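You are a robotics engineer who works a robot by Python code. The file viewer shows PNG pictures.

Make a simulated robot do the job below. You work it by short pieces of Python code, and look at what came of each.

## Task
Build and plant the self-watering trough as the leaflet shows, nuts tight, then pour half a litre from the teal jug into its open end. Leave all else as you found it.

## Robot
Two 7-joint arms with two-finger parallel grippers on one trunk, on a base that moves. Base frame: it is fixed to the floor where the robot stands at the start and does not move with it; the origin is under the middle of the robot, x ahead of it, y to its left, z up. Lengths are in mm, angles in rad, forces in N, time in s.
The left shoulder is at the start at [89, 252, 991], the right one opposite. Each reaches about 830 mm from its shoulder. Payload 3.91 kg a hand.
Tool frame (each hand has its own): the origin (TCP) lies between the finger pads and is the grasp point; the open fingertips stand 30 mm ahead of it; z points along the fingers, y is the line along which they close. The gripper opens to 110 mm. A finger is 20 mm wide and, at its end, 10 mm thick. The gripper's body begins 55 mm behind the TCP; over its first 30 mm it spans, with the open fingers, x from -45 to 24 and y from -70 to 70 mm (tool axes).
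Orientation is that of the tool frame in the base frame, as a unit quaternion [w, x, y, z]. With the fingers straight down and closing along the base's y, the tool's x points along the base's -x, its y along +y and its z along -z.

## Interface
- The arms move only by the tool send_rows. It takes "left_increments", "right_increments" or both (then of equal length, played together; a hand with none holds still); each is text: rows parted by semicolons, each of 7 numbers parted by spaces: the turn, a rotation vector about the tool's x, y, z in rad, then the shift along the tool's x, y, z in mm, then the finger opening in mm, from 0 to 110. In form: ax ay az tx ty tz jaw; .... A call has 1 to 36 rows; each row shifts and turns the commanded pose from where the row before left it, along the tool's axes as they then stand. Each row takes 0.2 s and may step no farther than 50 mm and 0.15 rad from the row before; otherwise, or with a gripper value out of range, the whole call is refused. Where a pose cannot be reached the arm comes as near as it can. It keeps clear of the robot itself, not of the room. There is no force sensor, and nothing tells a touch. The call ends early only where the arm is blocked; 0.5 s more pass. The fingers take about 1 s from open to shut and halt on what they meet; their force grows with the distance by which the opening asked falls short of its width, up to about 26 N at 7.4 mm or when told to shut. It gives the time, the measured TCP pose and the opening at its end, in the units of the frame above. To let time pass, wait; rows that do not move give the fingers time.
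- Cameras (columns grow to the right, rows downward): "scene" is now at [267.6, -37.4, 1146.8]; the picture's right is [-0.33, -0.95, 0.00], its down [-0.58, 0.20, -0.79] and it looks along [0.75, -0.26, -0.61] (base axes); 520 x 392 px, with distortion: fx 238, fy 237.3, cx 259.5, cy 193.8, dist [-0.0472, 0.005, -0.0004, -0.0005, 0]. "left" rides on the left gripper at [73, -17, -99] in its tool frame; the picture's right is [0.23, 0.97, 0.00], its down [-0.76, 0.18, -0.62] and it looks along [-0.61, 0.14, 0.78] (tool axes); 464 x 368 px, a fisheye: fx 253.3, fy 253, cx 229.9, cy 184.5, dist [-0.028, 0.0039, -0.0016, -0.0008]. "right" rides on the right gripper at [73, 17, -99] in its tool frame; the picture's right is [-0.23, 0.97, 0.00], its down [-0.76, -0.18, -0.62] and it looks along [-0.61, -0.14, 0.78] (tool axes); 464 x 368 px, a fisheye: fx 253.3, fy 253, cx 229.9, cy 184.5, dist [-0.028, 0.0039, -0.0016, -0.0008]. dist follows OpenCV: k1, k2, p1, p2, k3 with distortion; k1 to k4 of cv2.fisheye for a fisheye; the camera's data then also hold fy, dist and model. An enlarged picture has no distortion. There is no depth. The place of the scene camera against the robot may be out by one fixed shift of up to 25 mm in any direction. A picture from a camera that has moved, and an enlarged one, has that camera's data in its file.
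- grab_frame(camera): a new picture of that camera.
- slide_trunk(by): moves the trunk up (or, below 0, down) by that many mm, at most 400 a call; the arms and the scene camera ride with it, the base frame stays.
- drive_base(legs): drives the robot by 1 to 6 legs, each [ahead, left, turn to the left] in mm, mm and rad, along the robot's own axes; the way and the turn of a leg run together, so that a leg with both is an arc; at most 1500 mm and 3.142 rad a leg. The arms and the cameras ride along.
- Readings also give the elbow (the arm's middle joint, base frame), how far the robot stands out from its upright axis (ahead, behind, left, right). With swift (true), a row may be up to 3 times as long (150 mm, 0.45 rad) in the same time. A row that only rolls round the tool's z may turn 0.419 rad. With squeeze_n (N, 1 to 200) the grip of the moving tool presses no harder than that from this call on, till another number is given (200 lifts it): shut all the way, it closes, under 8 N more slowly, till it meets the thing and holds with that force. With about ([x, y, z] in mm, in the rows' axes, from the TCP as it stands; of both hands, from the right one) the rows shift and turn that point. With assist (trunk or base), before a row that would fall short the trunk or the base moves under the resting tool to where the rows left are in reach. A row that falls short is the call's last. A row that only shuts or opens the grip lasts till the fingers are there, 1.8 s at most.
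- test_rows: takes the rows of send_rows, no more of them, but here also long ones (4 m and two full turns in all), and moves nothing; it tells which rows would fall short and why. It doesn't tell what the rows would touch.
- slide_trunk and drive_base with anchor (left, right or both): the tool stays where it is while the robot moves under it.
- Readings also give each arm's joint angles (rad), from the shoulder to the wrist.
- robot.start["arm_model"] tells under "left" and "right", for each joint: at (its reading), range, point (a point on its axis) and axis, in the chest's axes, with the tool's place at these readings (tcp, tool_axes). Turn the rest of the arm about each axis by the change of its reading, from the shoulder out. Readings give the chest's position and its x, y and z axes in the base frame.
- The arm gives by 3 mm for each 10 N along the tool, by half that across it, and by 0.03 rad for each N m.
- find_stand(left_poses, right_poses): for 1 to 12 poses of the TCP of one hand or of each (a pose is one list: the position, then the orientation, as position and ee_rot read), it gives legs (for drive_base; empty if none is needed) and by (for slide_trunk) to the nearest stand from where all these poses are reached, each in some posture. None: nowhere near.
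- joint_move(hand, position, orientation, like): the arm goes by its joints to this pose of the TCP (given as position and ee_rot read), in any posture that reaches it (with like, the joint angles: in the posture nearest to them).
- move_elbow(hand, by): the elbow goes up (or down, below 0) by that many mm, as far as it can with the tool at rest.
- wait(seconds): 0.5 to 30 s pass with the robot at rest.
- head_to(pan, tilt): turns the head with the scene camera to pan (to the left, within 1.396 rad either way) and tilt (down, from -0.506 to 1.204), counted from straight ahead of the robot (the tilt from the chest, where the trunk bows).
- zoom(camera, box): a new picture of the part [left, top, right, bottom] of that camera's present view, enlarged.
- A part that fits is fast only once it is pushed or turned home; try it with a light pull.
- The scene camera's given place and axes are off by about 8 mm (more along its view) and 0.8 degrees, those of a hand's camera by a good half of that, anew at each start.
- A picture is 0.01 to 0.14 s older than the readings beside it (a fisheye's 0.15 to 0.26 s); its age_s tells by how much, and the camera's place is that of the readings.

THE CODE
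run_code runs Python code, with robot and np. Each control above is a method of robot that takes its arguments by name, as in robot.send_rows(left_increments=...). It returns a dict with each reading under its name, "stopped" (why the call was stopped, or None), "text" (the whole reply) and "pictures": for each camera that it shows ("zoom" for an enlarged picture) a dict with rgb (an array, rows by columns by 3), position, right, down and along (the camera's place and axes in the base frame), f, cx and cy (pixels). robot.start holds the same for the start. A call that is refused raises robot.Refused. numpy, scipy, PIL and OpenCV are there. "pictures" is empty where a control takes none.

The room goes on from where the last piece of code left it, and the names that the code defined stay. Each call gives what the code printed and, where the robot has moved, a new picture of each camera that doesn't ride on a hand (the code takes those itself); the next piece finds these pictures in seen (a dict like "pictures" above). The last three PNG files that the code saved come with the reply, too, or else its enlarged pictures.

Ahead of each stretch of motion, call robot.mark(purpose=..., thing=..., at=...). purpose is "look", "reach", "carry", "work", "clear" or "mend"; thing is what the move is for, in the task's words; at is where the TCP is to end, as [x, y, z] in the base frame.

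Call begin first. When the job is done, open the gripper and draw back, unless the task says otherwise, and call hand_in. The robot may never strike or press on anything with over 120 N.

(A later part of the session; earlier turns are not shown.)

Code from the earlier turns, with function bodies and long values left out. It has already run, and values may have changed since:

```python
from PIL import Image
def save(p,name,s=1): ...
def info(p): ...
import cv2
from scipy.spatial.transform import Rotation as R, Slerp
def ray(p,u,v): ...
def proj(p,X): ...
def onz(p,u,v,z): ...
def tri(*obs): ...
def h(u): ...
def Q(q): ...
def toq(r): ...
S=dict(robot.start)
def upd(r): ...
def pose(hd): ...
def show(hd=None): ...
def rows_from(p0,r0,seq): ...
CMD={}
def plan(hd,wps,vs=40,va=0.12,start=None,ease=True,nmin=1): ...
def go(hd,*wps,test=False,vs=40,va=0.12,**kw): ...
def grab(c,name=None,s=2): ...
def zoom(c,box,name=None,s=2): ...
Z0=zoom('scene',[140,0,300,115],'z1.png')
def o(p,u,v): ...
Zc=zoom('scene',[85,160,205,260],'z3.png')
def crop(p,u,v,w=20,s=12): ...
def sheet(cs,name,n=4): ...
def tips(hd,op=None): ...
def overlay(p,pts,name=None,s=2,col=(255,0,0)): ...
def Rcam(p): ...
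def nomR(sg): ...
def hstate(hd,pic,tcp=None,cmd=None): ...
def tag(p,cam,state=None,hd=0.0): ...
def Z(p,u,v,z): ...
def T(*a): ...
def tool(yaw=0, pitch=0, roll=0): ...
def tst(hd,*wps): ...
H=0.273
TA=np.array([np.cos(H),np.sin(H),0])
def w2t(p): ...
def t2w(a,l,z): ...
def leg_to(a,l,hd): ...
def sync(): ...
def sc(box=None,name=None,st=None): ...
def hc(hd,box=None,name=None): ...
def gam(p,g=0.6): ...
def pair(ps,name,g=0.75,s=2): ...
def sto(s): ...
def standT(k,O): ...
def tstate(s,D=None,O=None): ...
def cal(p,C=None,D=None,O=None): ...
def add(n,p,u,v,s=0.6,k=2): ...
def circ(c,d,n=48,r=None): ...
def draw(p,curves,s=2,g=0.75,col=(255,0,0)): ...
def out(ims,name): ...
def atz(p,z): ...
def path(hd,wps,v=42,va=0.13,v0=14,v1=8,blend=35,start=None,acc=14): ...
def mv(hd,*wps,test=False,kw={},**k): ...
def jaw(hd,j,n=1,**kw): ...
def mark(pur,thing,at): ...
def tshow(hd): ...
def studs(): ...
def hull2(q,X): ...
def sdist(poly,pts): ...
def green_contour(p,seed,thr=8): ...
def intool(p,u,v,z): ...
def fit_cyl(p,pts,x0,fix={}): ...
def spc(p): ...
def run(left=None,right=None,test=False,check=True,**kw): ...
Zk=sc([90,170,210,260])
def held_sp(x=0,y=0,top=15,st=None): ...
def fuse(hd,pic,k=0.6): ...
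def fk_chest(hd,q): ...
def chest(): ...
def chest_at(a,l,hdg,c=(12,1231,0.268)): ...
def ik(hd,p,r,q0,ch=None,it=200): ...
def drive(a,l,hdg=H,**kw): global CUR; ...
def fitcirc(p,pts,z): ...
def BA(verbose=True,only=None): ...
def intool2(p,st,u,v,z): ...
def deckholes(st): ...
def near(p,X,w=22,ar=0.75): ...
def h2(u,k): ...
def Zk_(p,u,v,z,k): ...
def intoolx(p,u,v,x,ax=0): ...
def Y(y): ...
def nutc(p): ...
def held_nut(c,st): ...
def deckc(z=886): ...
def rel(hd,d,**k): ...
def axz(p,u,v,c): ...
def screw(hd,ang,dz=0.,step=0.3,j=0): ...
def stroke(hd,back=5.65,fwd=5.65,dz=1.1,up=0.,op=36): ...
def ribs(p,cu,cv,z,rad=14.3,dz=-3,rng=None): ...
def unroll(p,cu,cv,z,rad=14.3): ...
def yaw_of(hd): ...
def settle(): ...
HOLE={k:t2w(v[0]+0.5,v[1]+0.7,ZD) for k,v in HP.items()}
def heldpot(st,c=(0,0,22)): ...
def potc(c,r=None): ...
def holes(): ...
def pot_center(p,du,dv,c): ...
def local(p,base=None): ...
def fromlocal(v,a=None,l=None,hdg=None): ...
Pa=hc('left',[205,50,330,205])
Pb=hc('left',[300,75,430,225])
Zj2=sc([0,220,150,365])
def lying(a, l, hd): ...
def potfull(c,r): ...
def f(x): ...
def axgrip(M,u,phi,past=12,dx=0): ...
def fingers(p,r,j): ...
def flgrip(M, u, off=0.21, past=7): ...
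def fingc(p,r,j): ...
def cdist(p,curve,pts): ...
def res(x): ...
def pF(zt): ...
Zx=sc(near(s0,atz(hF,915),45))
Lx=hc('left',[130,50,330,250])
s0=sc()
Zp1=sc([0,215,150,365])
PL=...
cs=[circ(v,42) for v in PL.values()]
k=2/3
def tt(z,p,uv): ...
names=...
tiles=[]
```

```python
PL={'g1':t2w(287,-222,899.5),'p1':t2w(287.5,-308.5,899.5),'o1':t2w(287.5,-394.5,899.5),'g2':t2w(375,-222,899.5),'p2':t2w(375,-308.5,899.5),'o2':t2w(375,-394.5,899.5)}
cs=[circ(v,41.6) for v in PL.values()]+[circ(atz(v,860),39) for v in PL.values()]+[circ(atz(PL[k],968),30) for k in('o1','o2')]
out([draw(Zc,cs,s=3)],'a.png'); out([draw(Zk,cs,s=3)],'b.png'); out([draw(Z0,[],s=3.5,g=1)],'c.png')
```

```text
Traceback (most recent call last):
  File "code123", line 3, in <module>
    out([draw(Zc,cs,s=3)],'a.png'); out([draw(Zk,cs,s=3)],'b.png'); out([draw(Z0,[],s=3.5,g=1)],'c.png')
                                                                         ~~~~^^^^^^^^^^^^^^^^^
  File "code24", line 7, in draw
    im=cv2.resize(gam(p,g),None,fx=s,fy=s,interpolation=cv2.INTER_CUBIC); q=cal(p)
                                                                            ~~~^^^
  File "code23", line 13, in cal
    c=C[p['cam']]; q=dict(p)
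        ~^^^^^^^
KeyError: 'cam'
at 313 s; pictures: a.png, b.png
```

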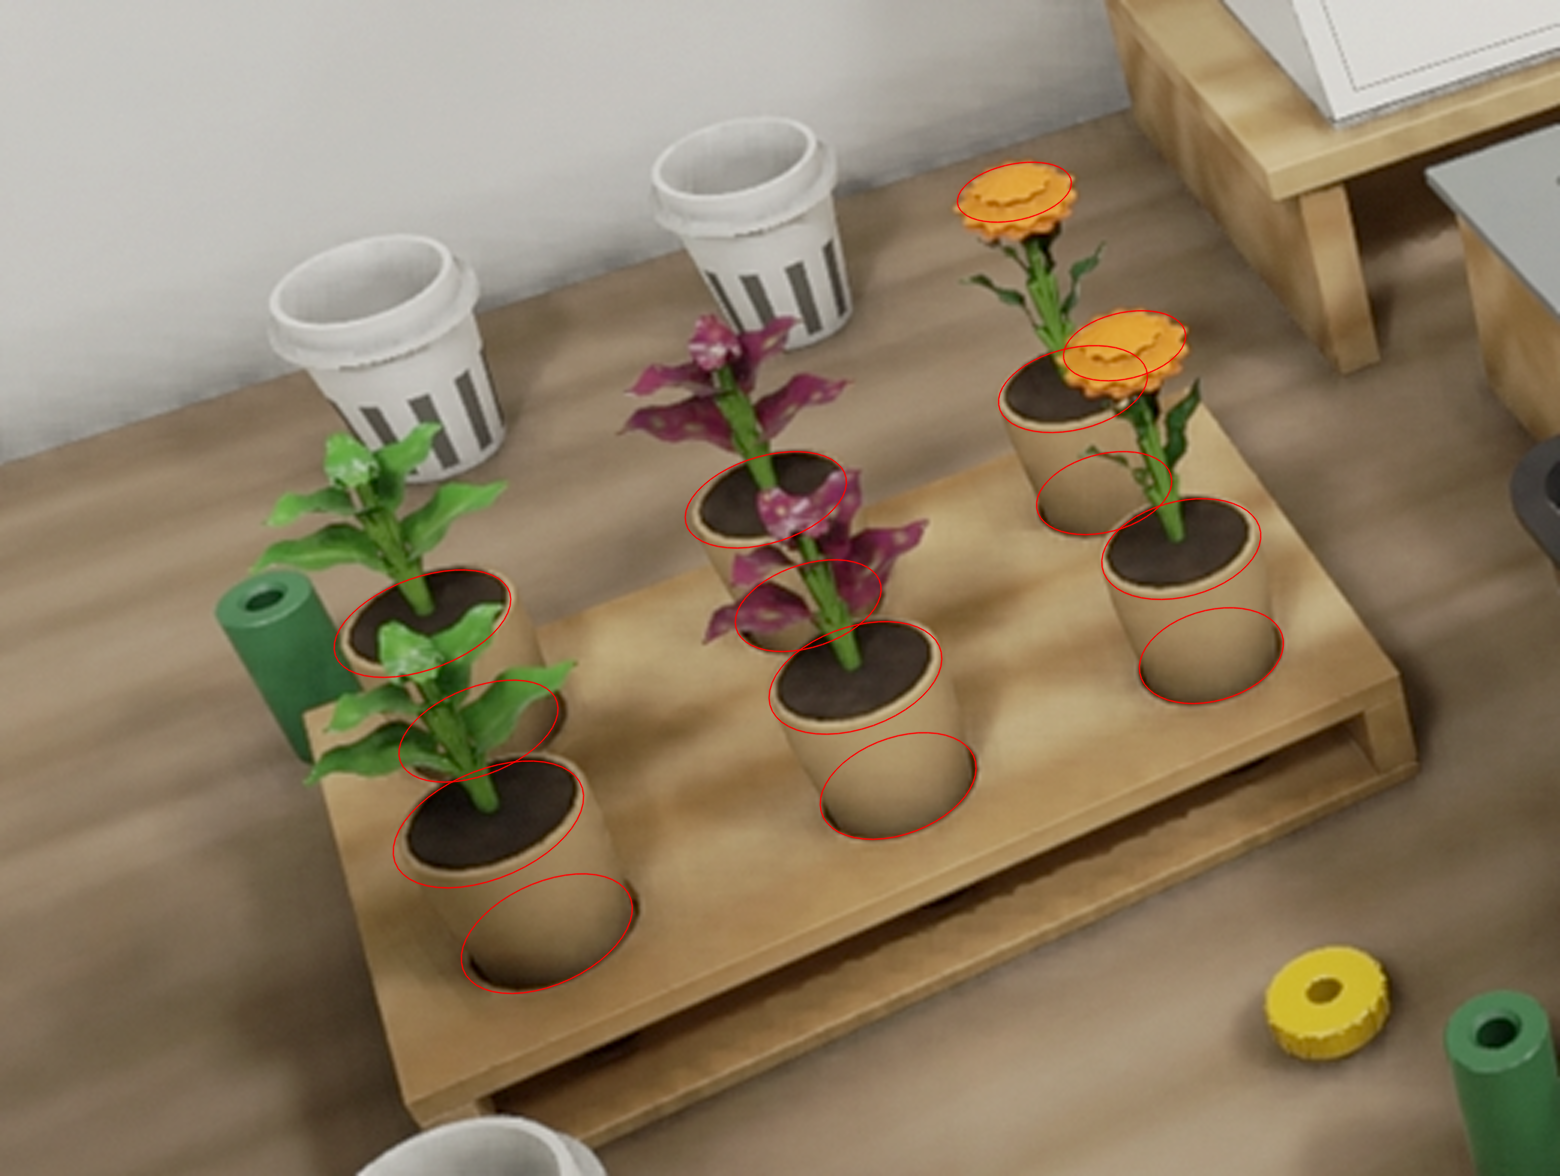

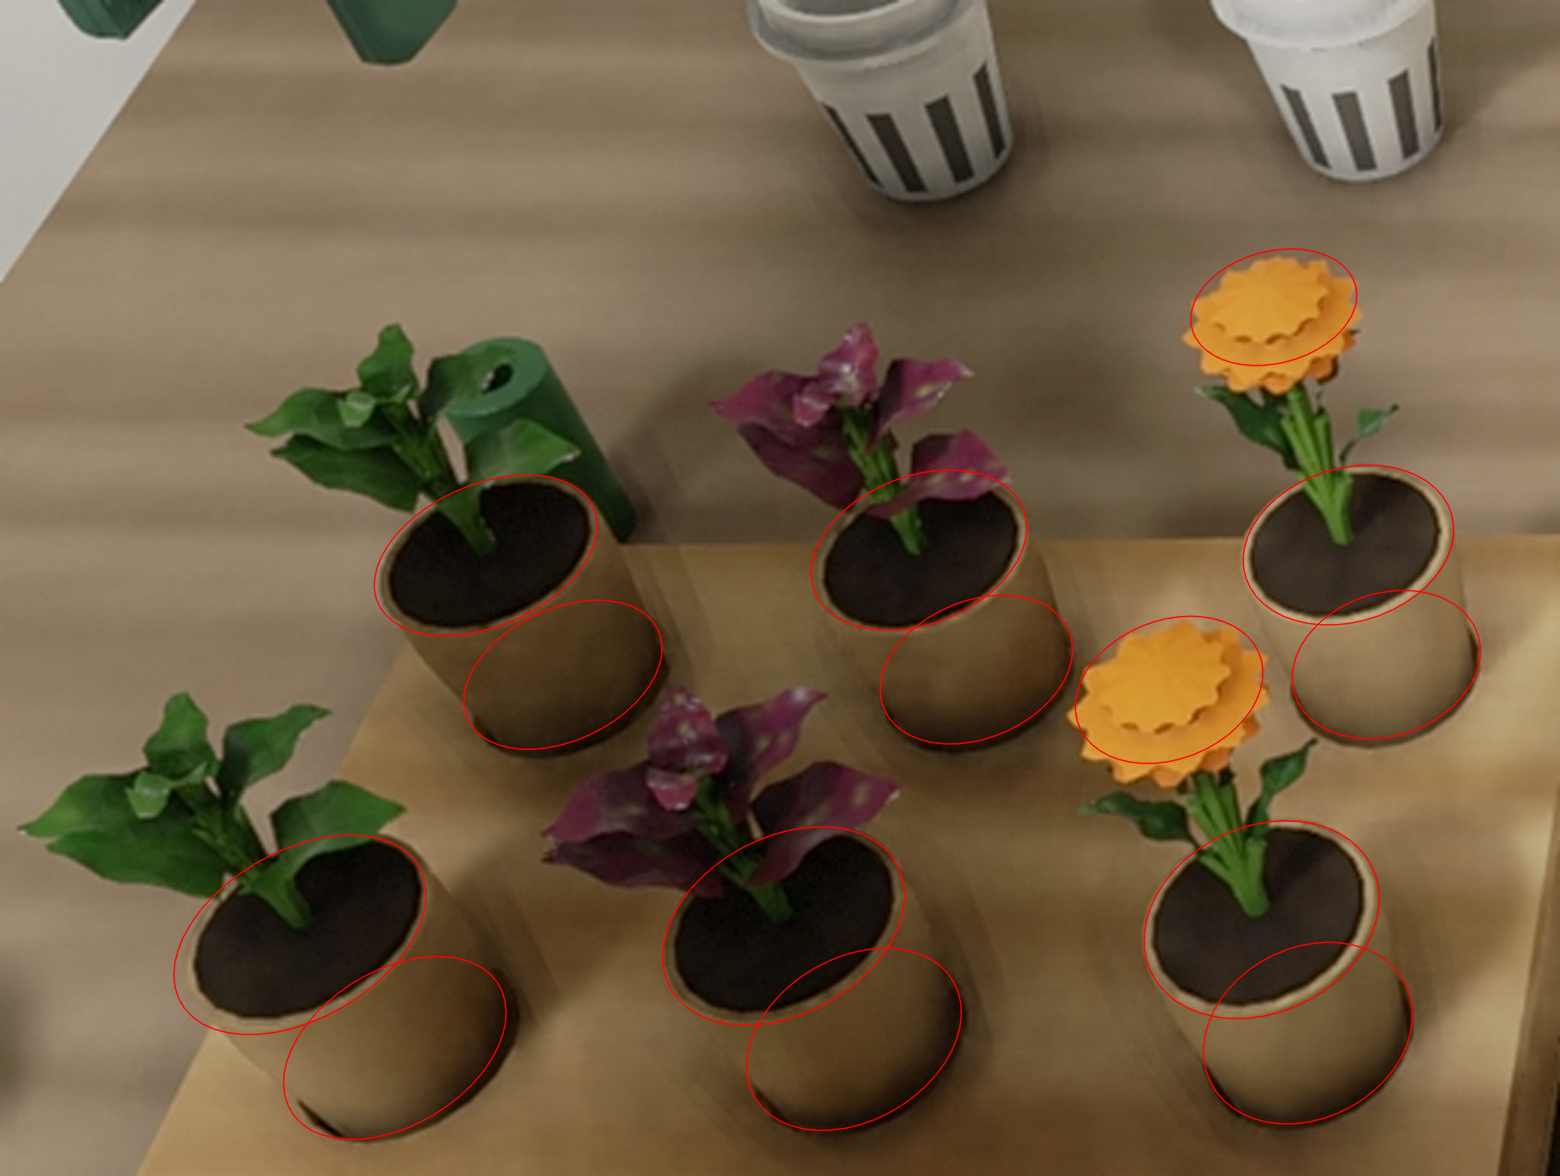

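```python
PL={'g1':t2w(287.5,-222.5,900),'p1':t2w(287.5,-308.5,900),'o1':t2w(287.5,-394.5,900),'g2':t2w(374.5,-223,900),'p2':t2w(375,-308.5,900),'o2':t2w(375,-394.5,900)}
YP=1.62
def plantc(c,r=None,hh=76):
    r=r or R.identity(); c=np.array(c,float); f=lambda dz,d: circ(c+r.apply([0,0,dz]),d,r=r)
    return [f(0,41),f(0,37)]
mark('reach','green plant',atz(PL['g2'],916))
mv('left',(t2w(200,-600,1040),tool(H+0.3,0.15)),(atz(PL['g2'],1045),Y(YP),62),(atz(PL['g2'],985),Y(YP),62),v=48,blend=55)
settle()
Lx=hc('left',[130,50,330,250]); s0=sc(); Zx=sc(near(s0,atz(PL['g2'],915),40))
cs=sum([plantc(v) for v in PL.values()],[])
out([draw(Lx,cs),draw(Zx,cs)],'a.png'); tshow('left')
```

```text
left at t [ 373.3 -221.8  984.9] err [-1.5  0.9 -0.1] [-0.002  0.001  0.003] open 62.2
Traceback (most recent call last):
  File "code124", line 9, in <module>
    Lx=hc('left',[130,50,330,250]); s0=sc(); Zx=sc(near(s0,atz(PL['g2'],915),40))
                                                ~~^^^^^^^^^^^^^^^^^^^^^^^^^^^^^^^
  File "code20", line 3, in sc
    p=zoom('scene',box,name) if box else grab('scene',name)
      ~~~~^^^^^^^^^^^^^^^^^^
  File "code4", line 52, in zoom
    p=robot.zoom(camera=c,box=[int(b) for b in box])['pictures']['zoom']
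      ~~~~~~~~~~^^^^^^^^^^^^^^^^^^^^^^^^^^^^^^^^^^^^
Refused: -19 is not a number from 0 to 520
at 318 s; pictures: scene, 597_zoom.png
```

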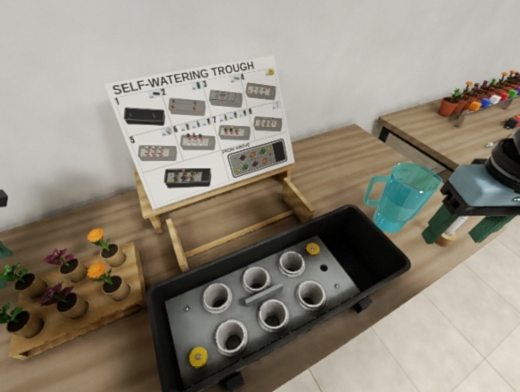

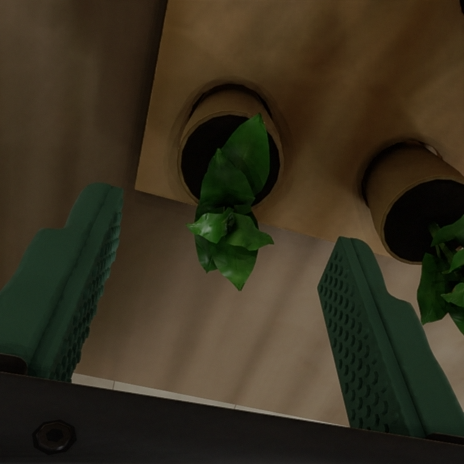

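```python
cs=sum([plantc(v) for v in PL.values()],[])
out([draw(Lx,cs,g=0.6)],'a.png'); tshow('left')
Z6=sc([170,105,260,160]); Z7=sc([215,125,295,185]); out([draw(Z6,[],s=3,g=1.2)],'b.png'); out([draw(Z7,[],s=3,g=1.2)],'c.png')
```

```text
left t [ 373.208 -221.841  985.1  ] q [1.649, 1.543, -1.569, 1.95, -1.637, 1.414, -0.661] elbow [ 155.384   -7.679 1223.3  ] [2.269, -3.665]
at 318 s; pictures: a.png, b.png, c.png
```

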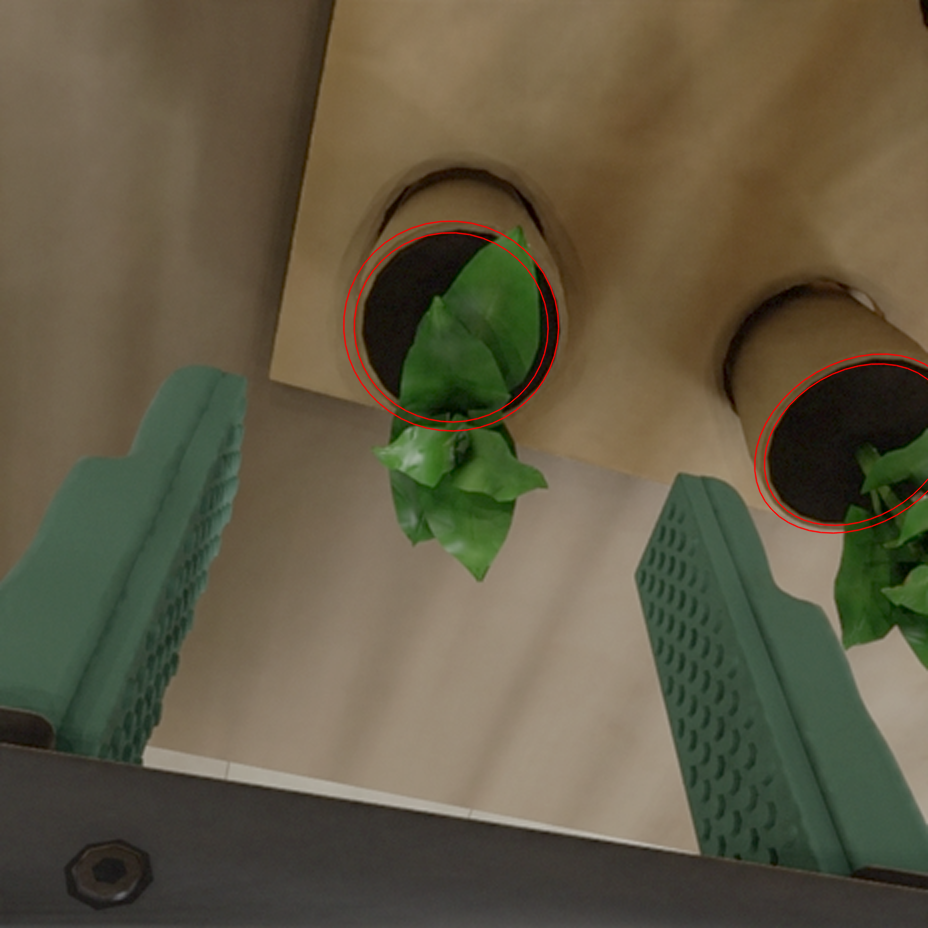

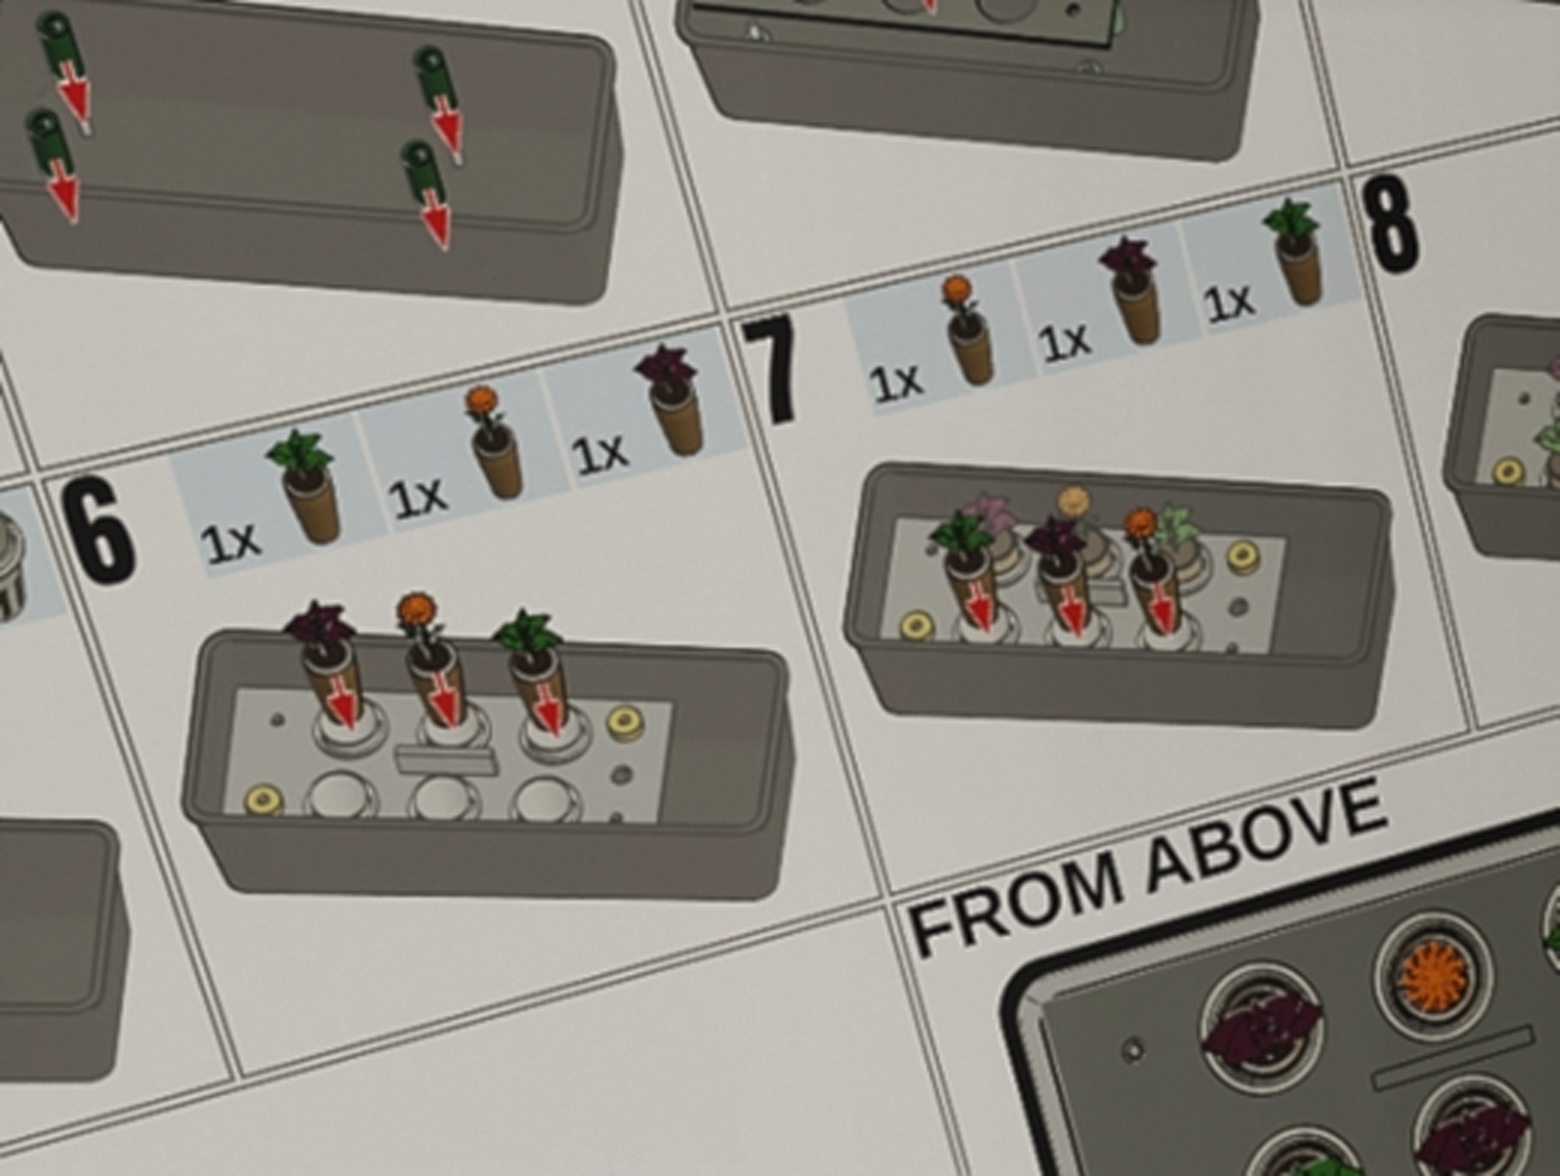

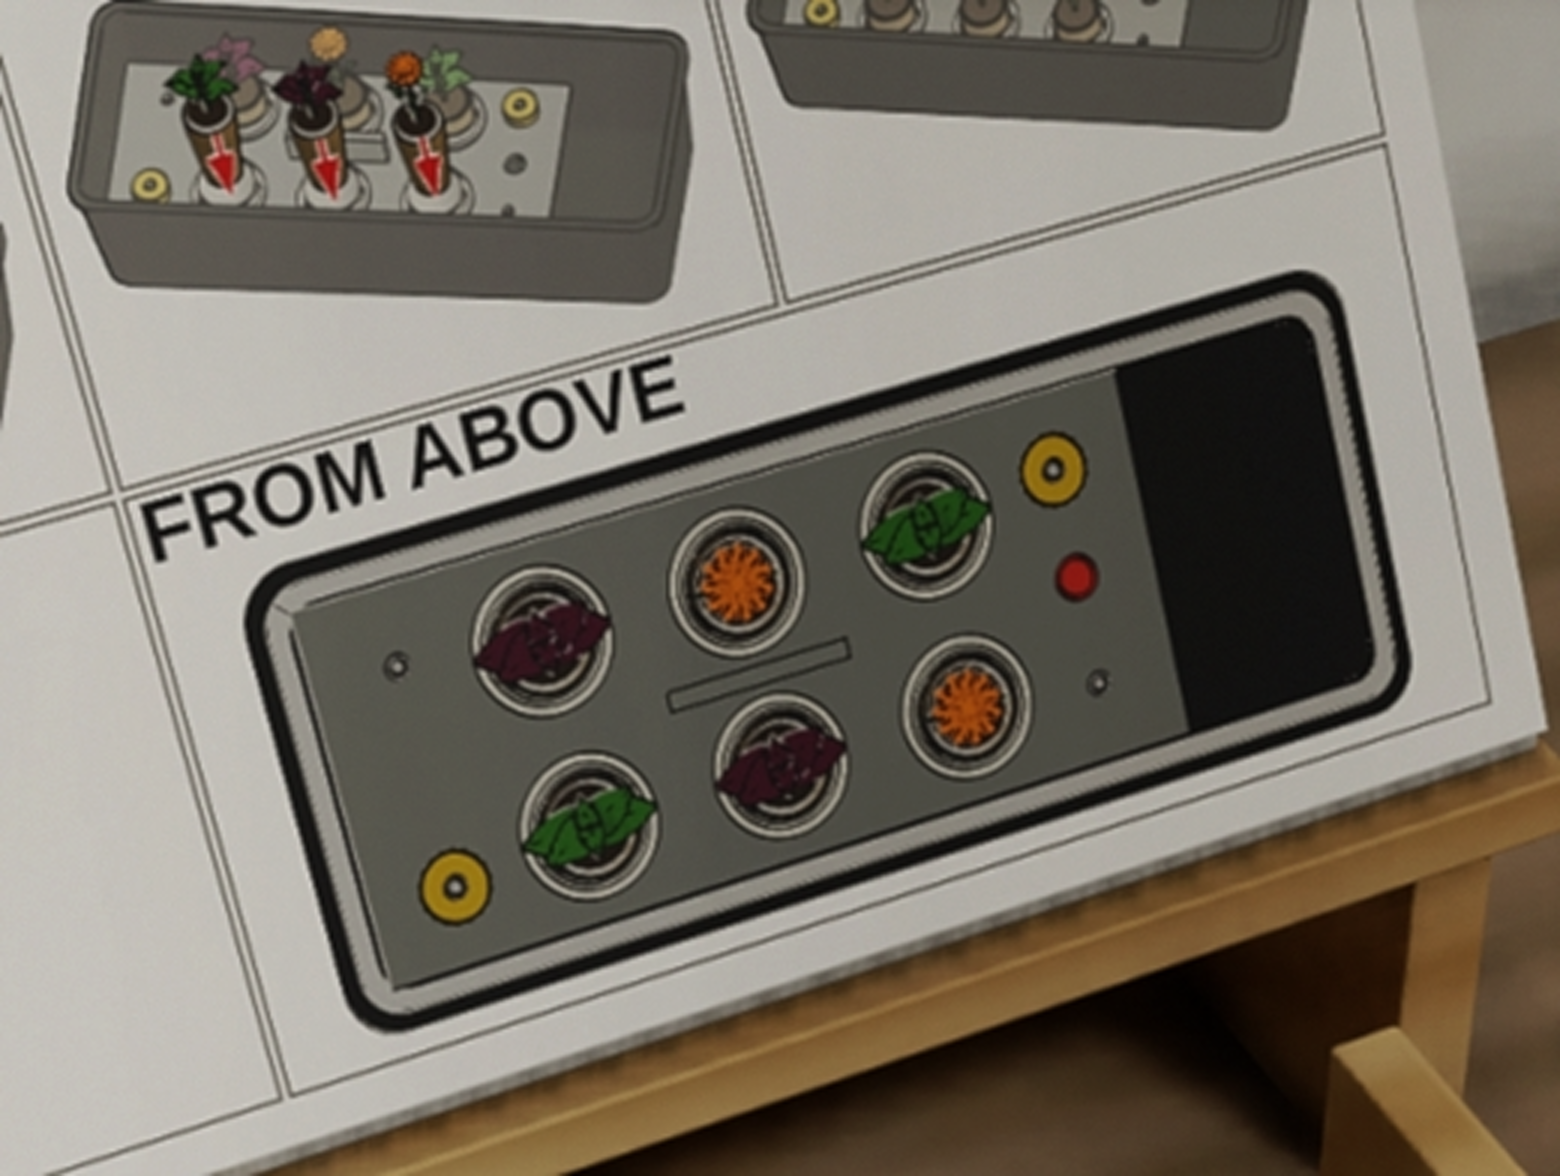

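```python
fuse('left',Lx)
c=pot_center(Lx,8,-3,PL['g2']); print(w2t(c))
mv('left',(atz(c,945),Y(YP),58),(atz(c,917),Y(YP),55),v=28,v1=6)
jaw('left',0,squeeze_n=16)
mark('carry','green plant',atz(HOLE['FR'],933))
mv('left',(atz(c,990),Y(YP)),(atz(c,1085),Y(YP)),v=40,v0=8,acc=10)
settle()
Lx=hc('left',[130,50,330,250]); s0=sc()
def heldplant(st,c=(0,0,17),hh=80,db=32):
    tp,tr=tstate(st); f=lambda dz,d: circ(tp+tr.apply(np.array(c)+[0,0,dz]),d,r=tr)
    return [f(0,41),f(0,37),f(hh,db)]
out([draw(Lx,heldplant(Lx['state']),g=0.6),draw(s0,heldplant(Lx['state']))],'a.png')
```

```text
[ 373.192 -223.99   900.   ]
left at t [ 373.9 -222.6  918.2] err [0.3 1.6 1.2] [-0.002  0.001 -0.006] open 56.6
left at t [ 374.  -222.7  918.4] err [0.4 1.5 1.4] [-0.    -0.    -0.006] open 39.4
left at t [ 373.9 -224.7 1085.5] err [ 0.8 -0.5  0.5] [-0.     0.    -0.006] open 39.4
at 322 s; pictures: scene, a.png
```

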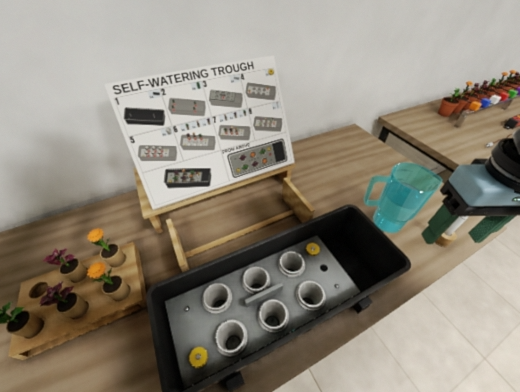

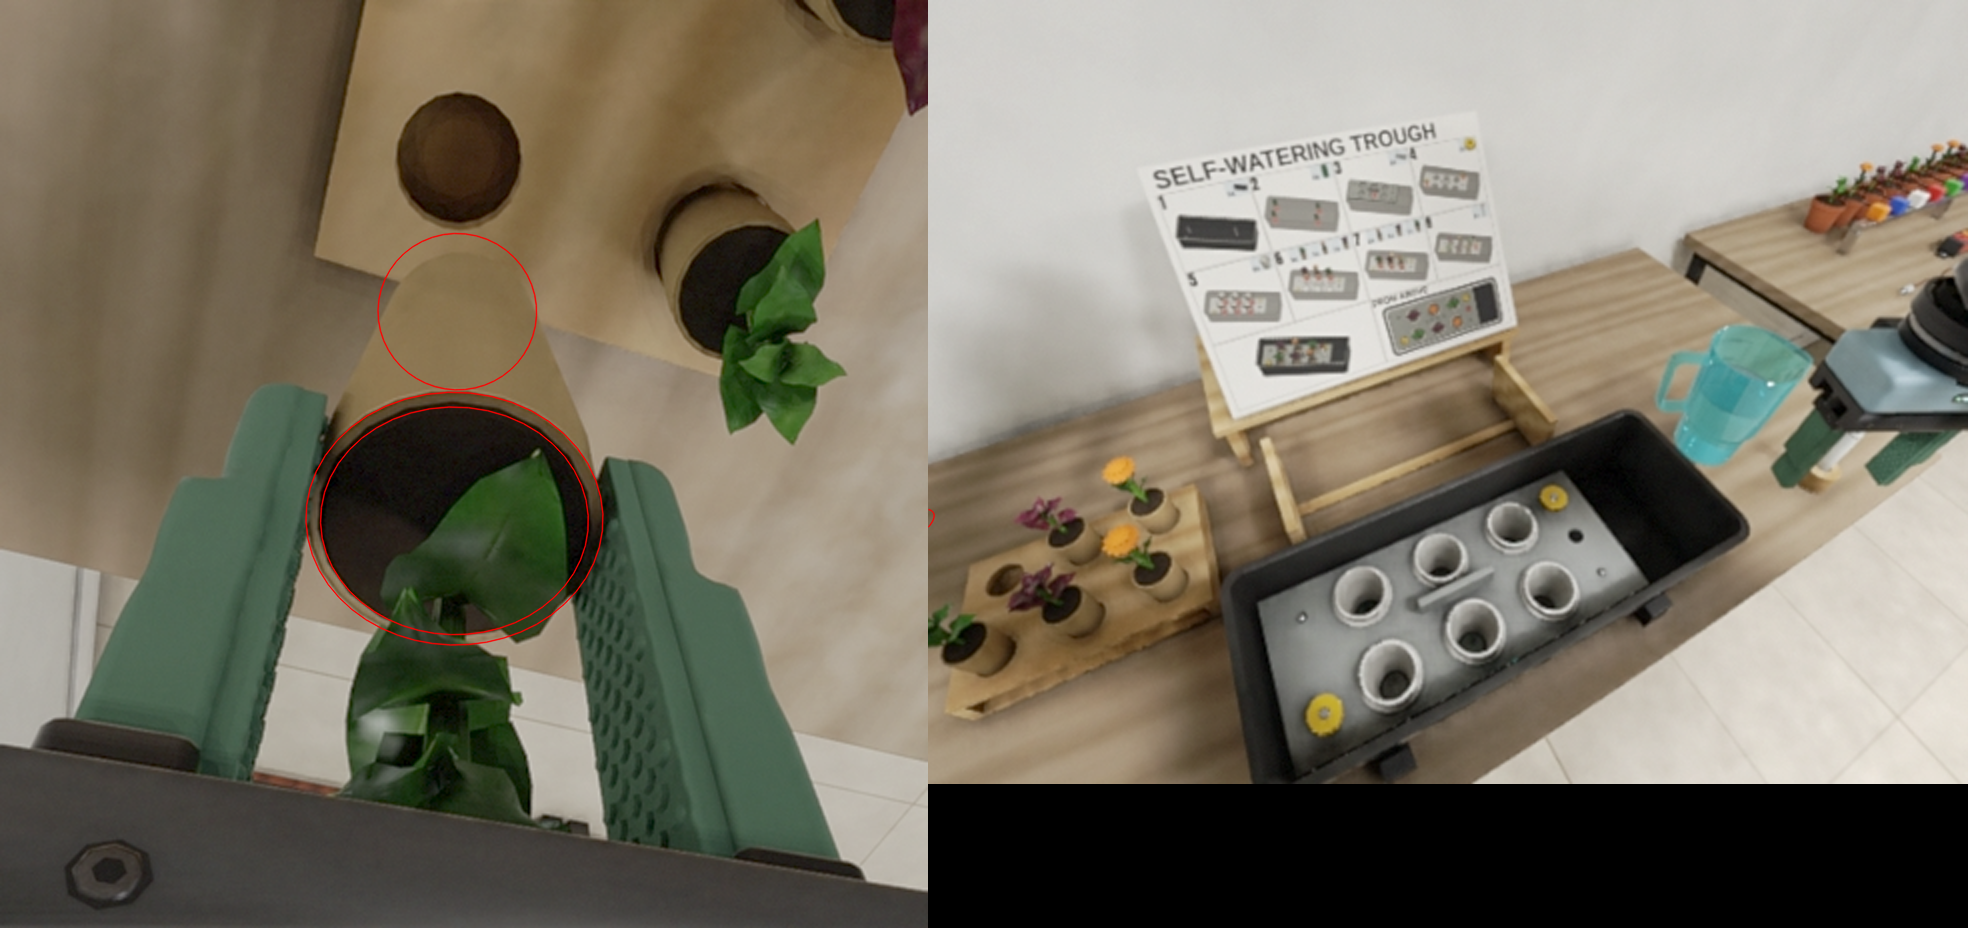

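```python
YI=1.55
hP=HOLE['FR']
mv('left',(t2w(290,-480,1090),Y(YP)),(atz(hP,1070),Y(YI)),(atz(hP,1008),Y(YI)),v=45,blend=50)
settle()
Lx=hc('left',[130,50,330,250]); s0=sc(); Zx=sc(near(s0,atz(hP,940),45))
nets=sum([potc(atz(HOLE[k],900.5))[:2] for k in HOLE if k!='fl'],[])
cs=heldplant(Lx['state'],hh=74,db=30)+nets
out([draw(Lx,cs,g=0.6),draw(Zx,cs)],'a.png')
```

```text
left at t [ 171.2 -748.8 1008.3] err [3.9 0.  0.3] [-0.002  0.001 -0.004] open 39.4
at 326 s; pictures: scene, a.png
```

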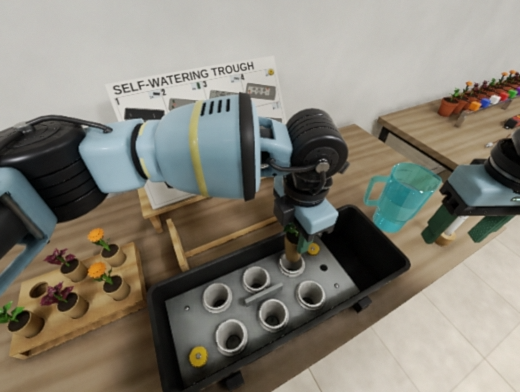

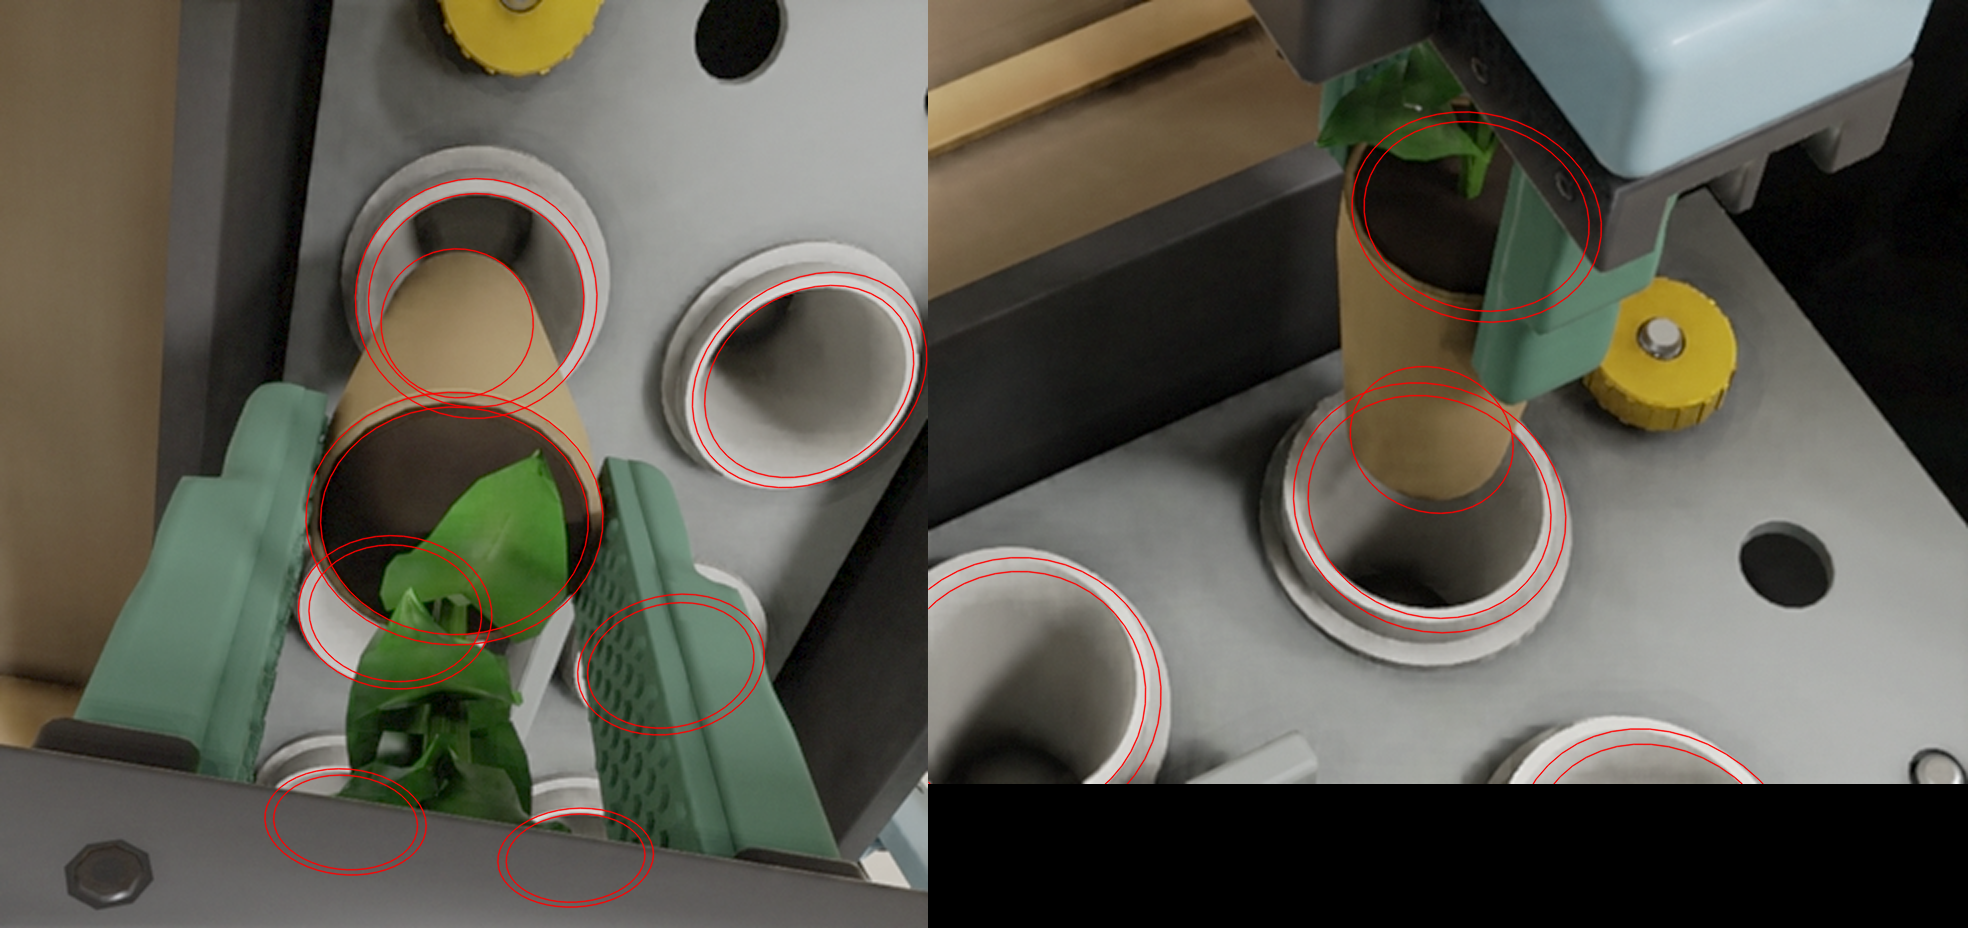

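```python
def put_plant(pic,hole,jw=50,shift=0):
    fuse('left',pic); hP=HOLE[hole]
    mv('left',(atz(hP,975),Y(YI)),(atz(hP,932.5),Y(YI)),v=26,v1=5)
    mark('clear','plant',atz(hP,1030))
    if shift:
        run(left=[(atz(hP,932.5)+TA*shift,Y(YI),jw)]*3)
    else: jaw('left',jw)
def goto_plant(hole,k,name,zc=1030):
    hP=CMD['left'][0]
    mark('reach',name,atz(PL[k],917))
    mv('left',(atz(hP,zc+15),Y(YI),None),(atz(PL[k],zc+15),Y(YP),60),(atz(PL[k],985),Y(YP),60),v=48,blend=35)
    settle()
    Lx=hc('left',[130,50,330,250]); s0=sc(); Zx=sc(near(s0,atz(HOLE[hole],925),45))
    out([draw(Lx,sum([plantc(v) for v in PL.values()],[]),g=0.6),draw(Zx,plantc(atz(HOLE[hole],910.5))+nets)],'a.png')
    return Lx
put_plant(Lx,'FR')
Lx=goto_plant('FR','o2','orange plant')
```

```text
left at t [ 166.6 -747.5  932.3] err [-0.9  0.  -0.2] [-0.002  0.001 -0.004] open 39.4
left at t [ 166.5 -747.6  932.1] err [-1.  -0.1 -0.4] [-0.002  0.001 -0.004] open 49.5
left at t [ 372.8 -393.9  988.7] err [-2.3 -0.   3.7] [ 0.    -0.003 -0.002] open 59.9
at 332 s; pictures: scene, a.png
```

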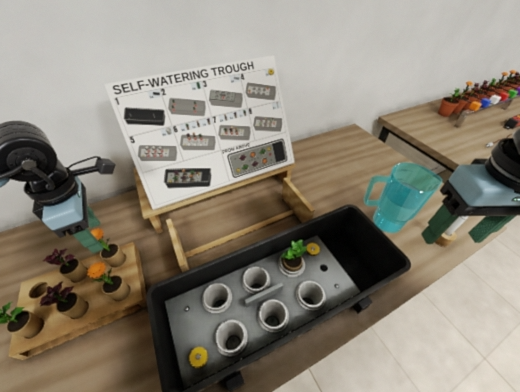

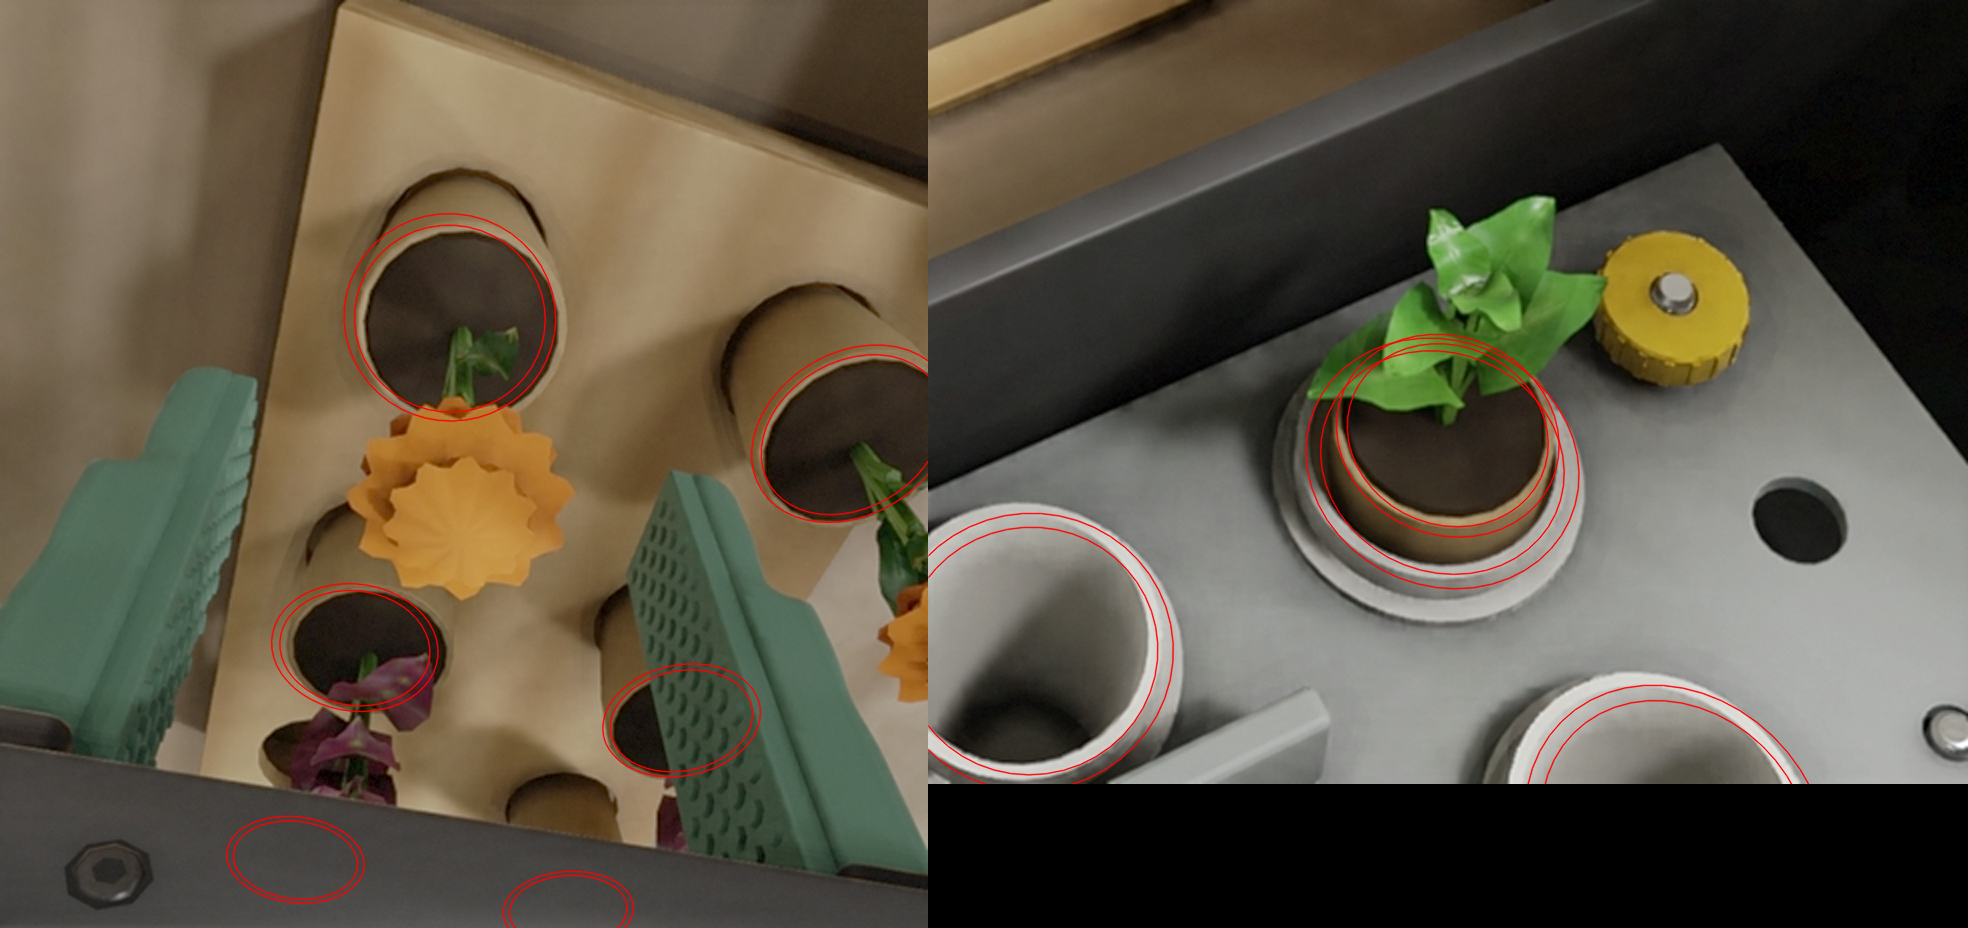

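```python
def take_plant(pic,k,du,dv,hole,name,zg=917,zc=1080,via=None):
    fuse('left',pic); c=pot_center(pic,du,dv,PL[k]); print(w2t(c)); hP=HOLE[hole]
    mv('left',(atz(c,945),Y(YP),57),(atz(c,zg),Y(YP),54),v=28,v1=6)
    jaw('left',0,squeeze_n=16)
    assert 36<S['left_opening']<43
    mark('carry',name,atz(hP,932.5))
    wps=[(atz(c,zc+10),Y(YP))]+([(via,Y(YP))] if via is not None else [])+[(atz(hP,zc),Y(YI)),(atz(hP,1006),Y(YI))]
    mv('left',*wps,v=45,v0=8,acc=11,blend=40)
    settle()
    Lx=hc('left',[130,50,330,250]); s0=sc(); Zx=sc(near(s0,atz(hP,940),45))
    cs=heldplant(Lx['state'],(0,0,zg-900),hh=74,db=30)+nets
    out([draw(Lx,cs,g=0.6),draw(Zx,cs)],'a.png'); return Lx
PL['p2']=t2w(372.3,-308.3,900)
Lx=take_plant(Lx,'o2',11,6,'FM','orange plant',zg=918.5)
```

```text
[ 372.615 -393.953  900.   ]
left at t [ 374.6 -395.2  919.8] err [ 2.3 -0.7  1.3] [0.005 0.004 0.001] open 53.3
left at t [ 374.1 -394.3  919.1] err [1.6 0.1 0.6] [-0.008  0.003 -0.002] open 40.0
left at t [ 171.2 -661.9 1004.8] err [ 1.   1.1 -1.2] [-0.001 -0.002 -0.004] open 40.0
at 339 s; pictures: scene, a.png
```

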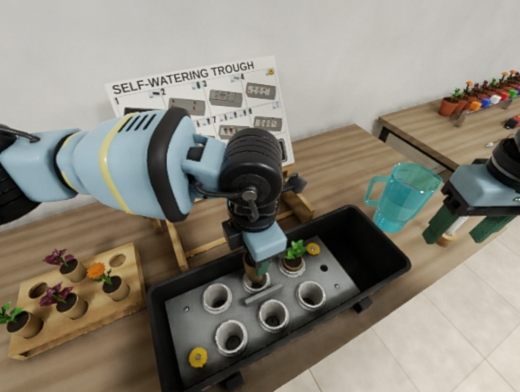

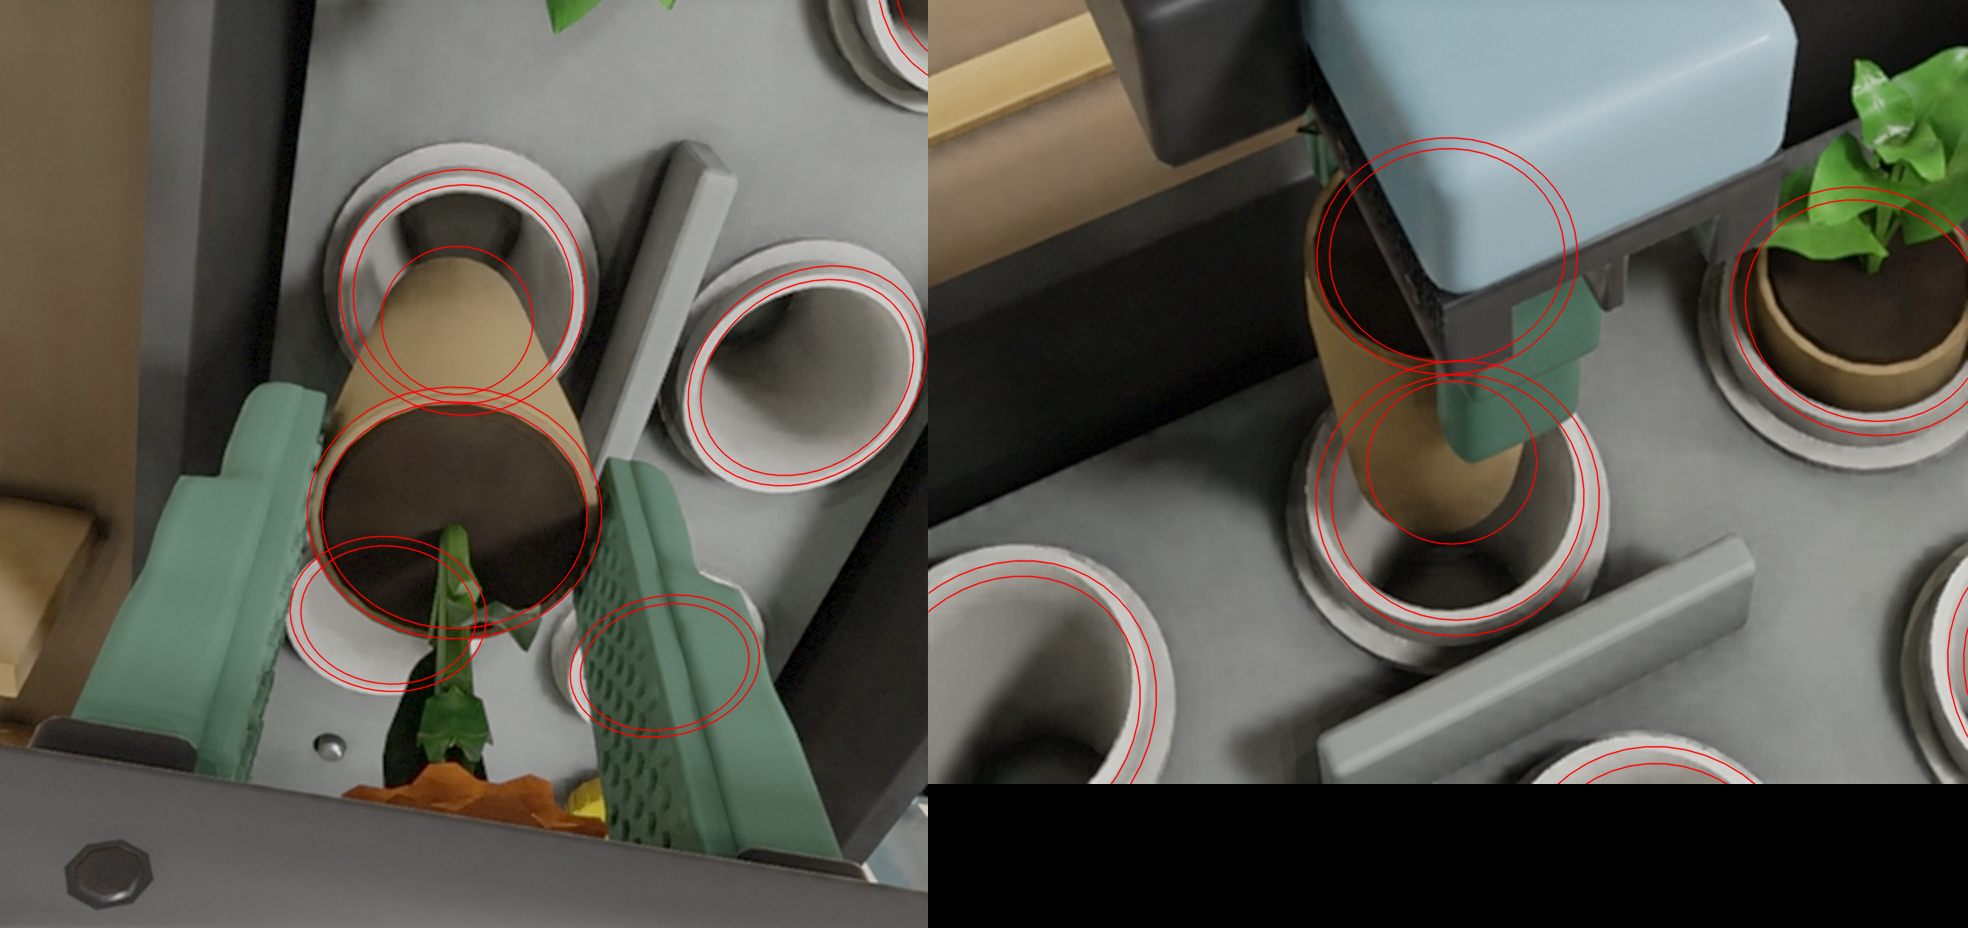

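```python
put_plant(Lx,'FM',jw=46,shift=1.2)
Lx=goto_plant('FM','p2','purple plant',zc=1035)
```

```text
left at t [ 169.3 -663.2  931.1] err [-0.5 -0.7 -1.4] [ 0.    -0.003 -0.003] open 40.0
left at t [ 170.7 -663.9  931.9] err [-0.  -1.3 -0.6] [-0.     0.    -0.003] open 45.7
left at t [ 372.4 -309.7  984.5] err [ 0.5 -1.3 -0.5] [-0.002 -0.003  0.001] open 59.5
at 345 s; pictures: scene, a.png
```

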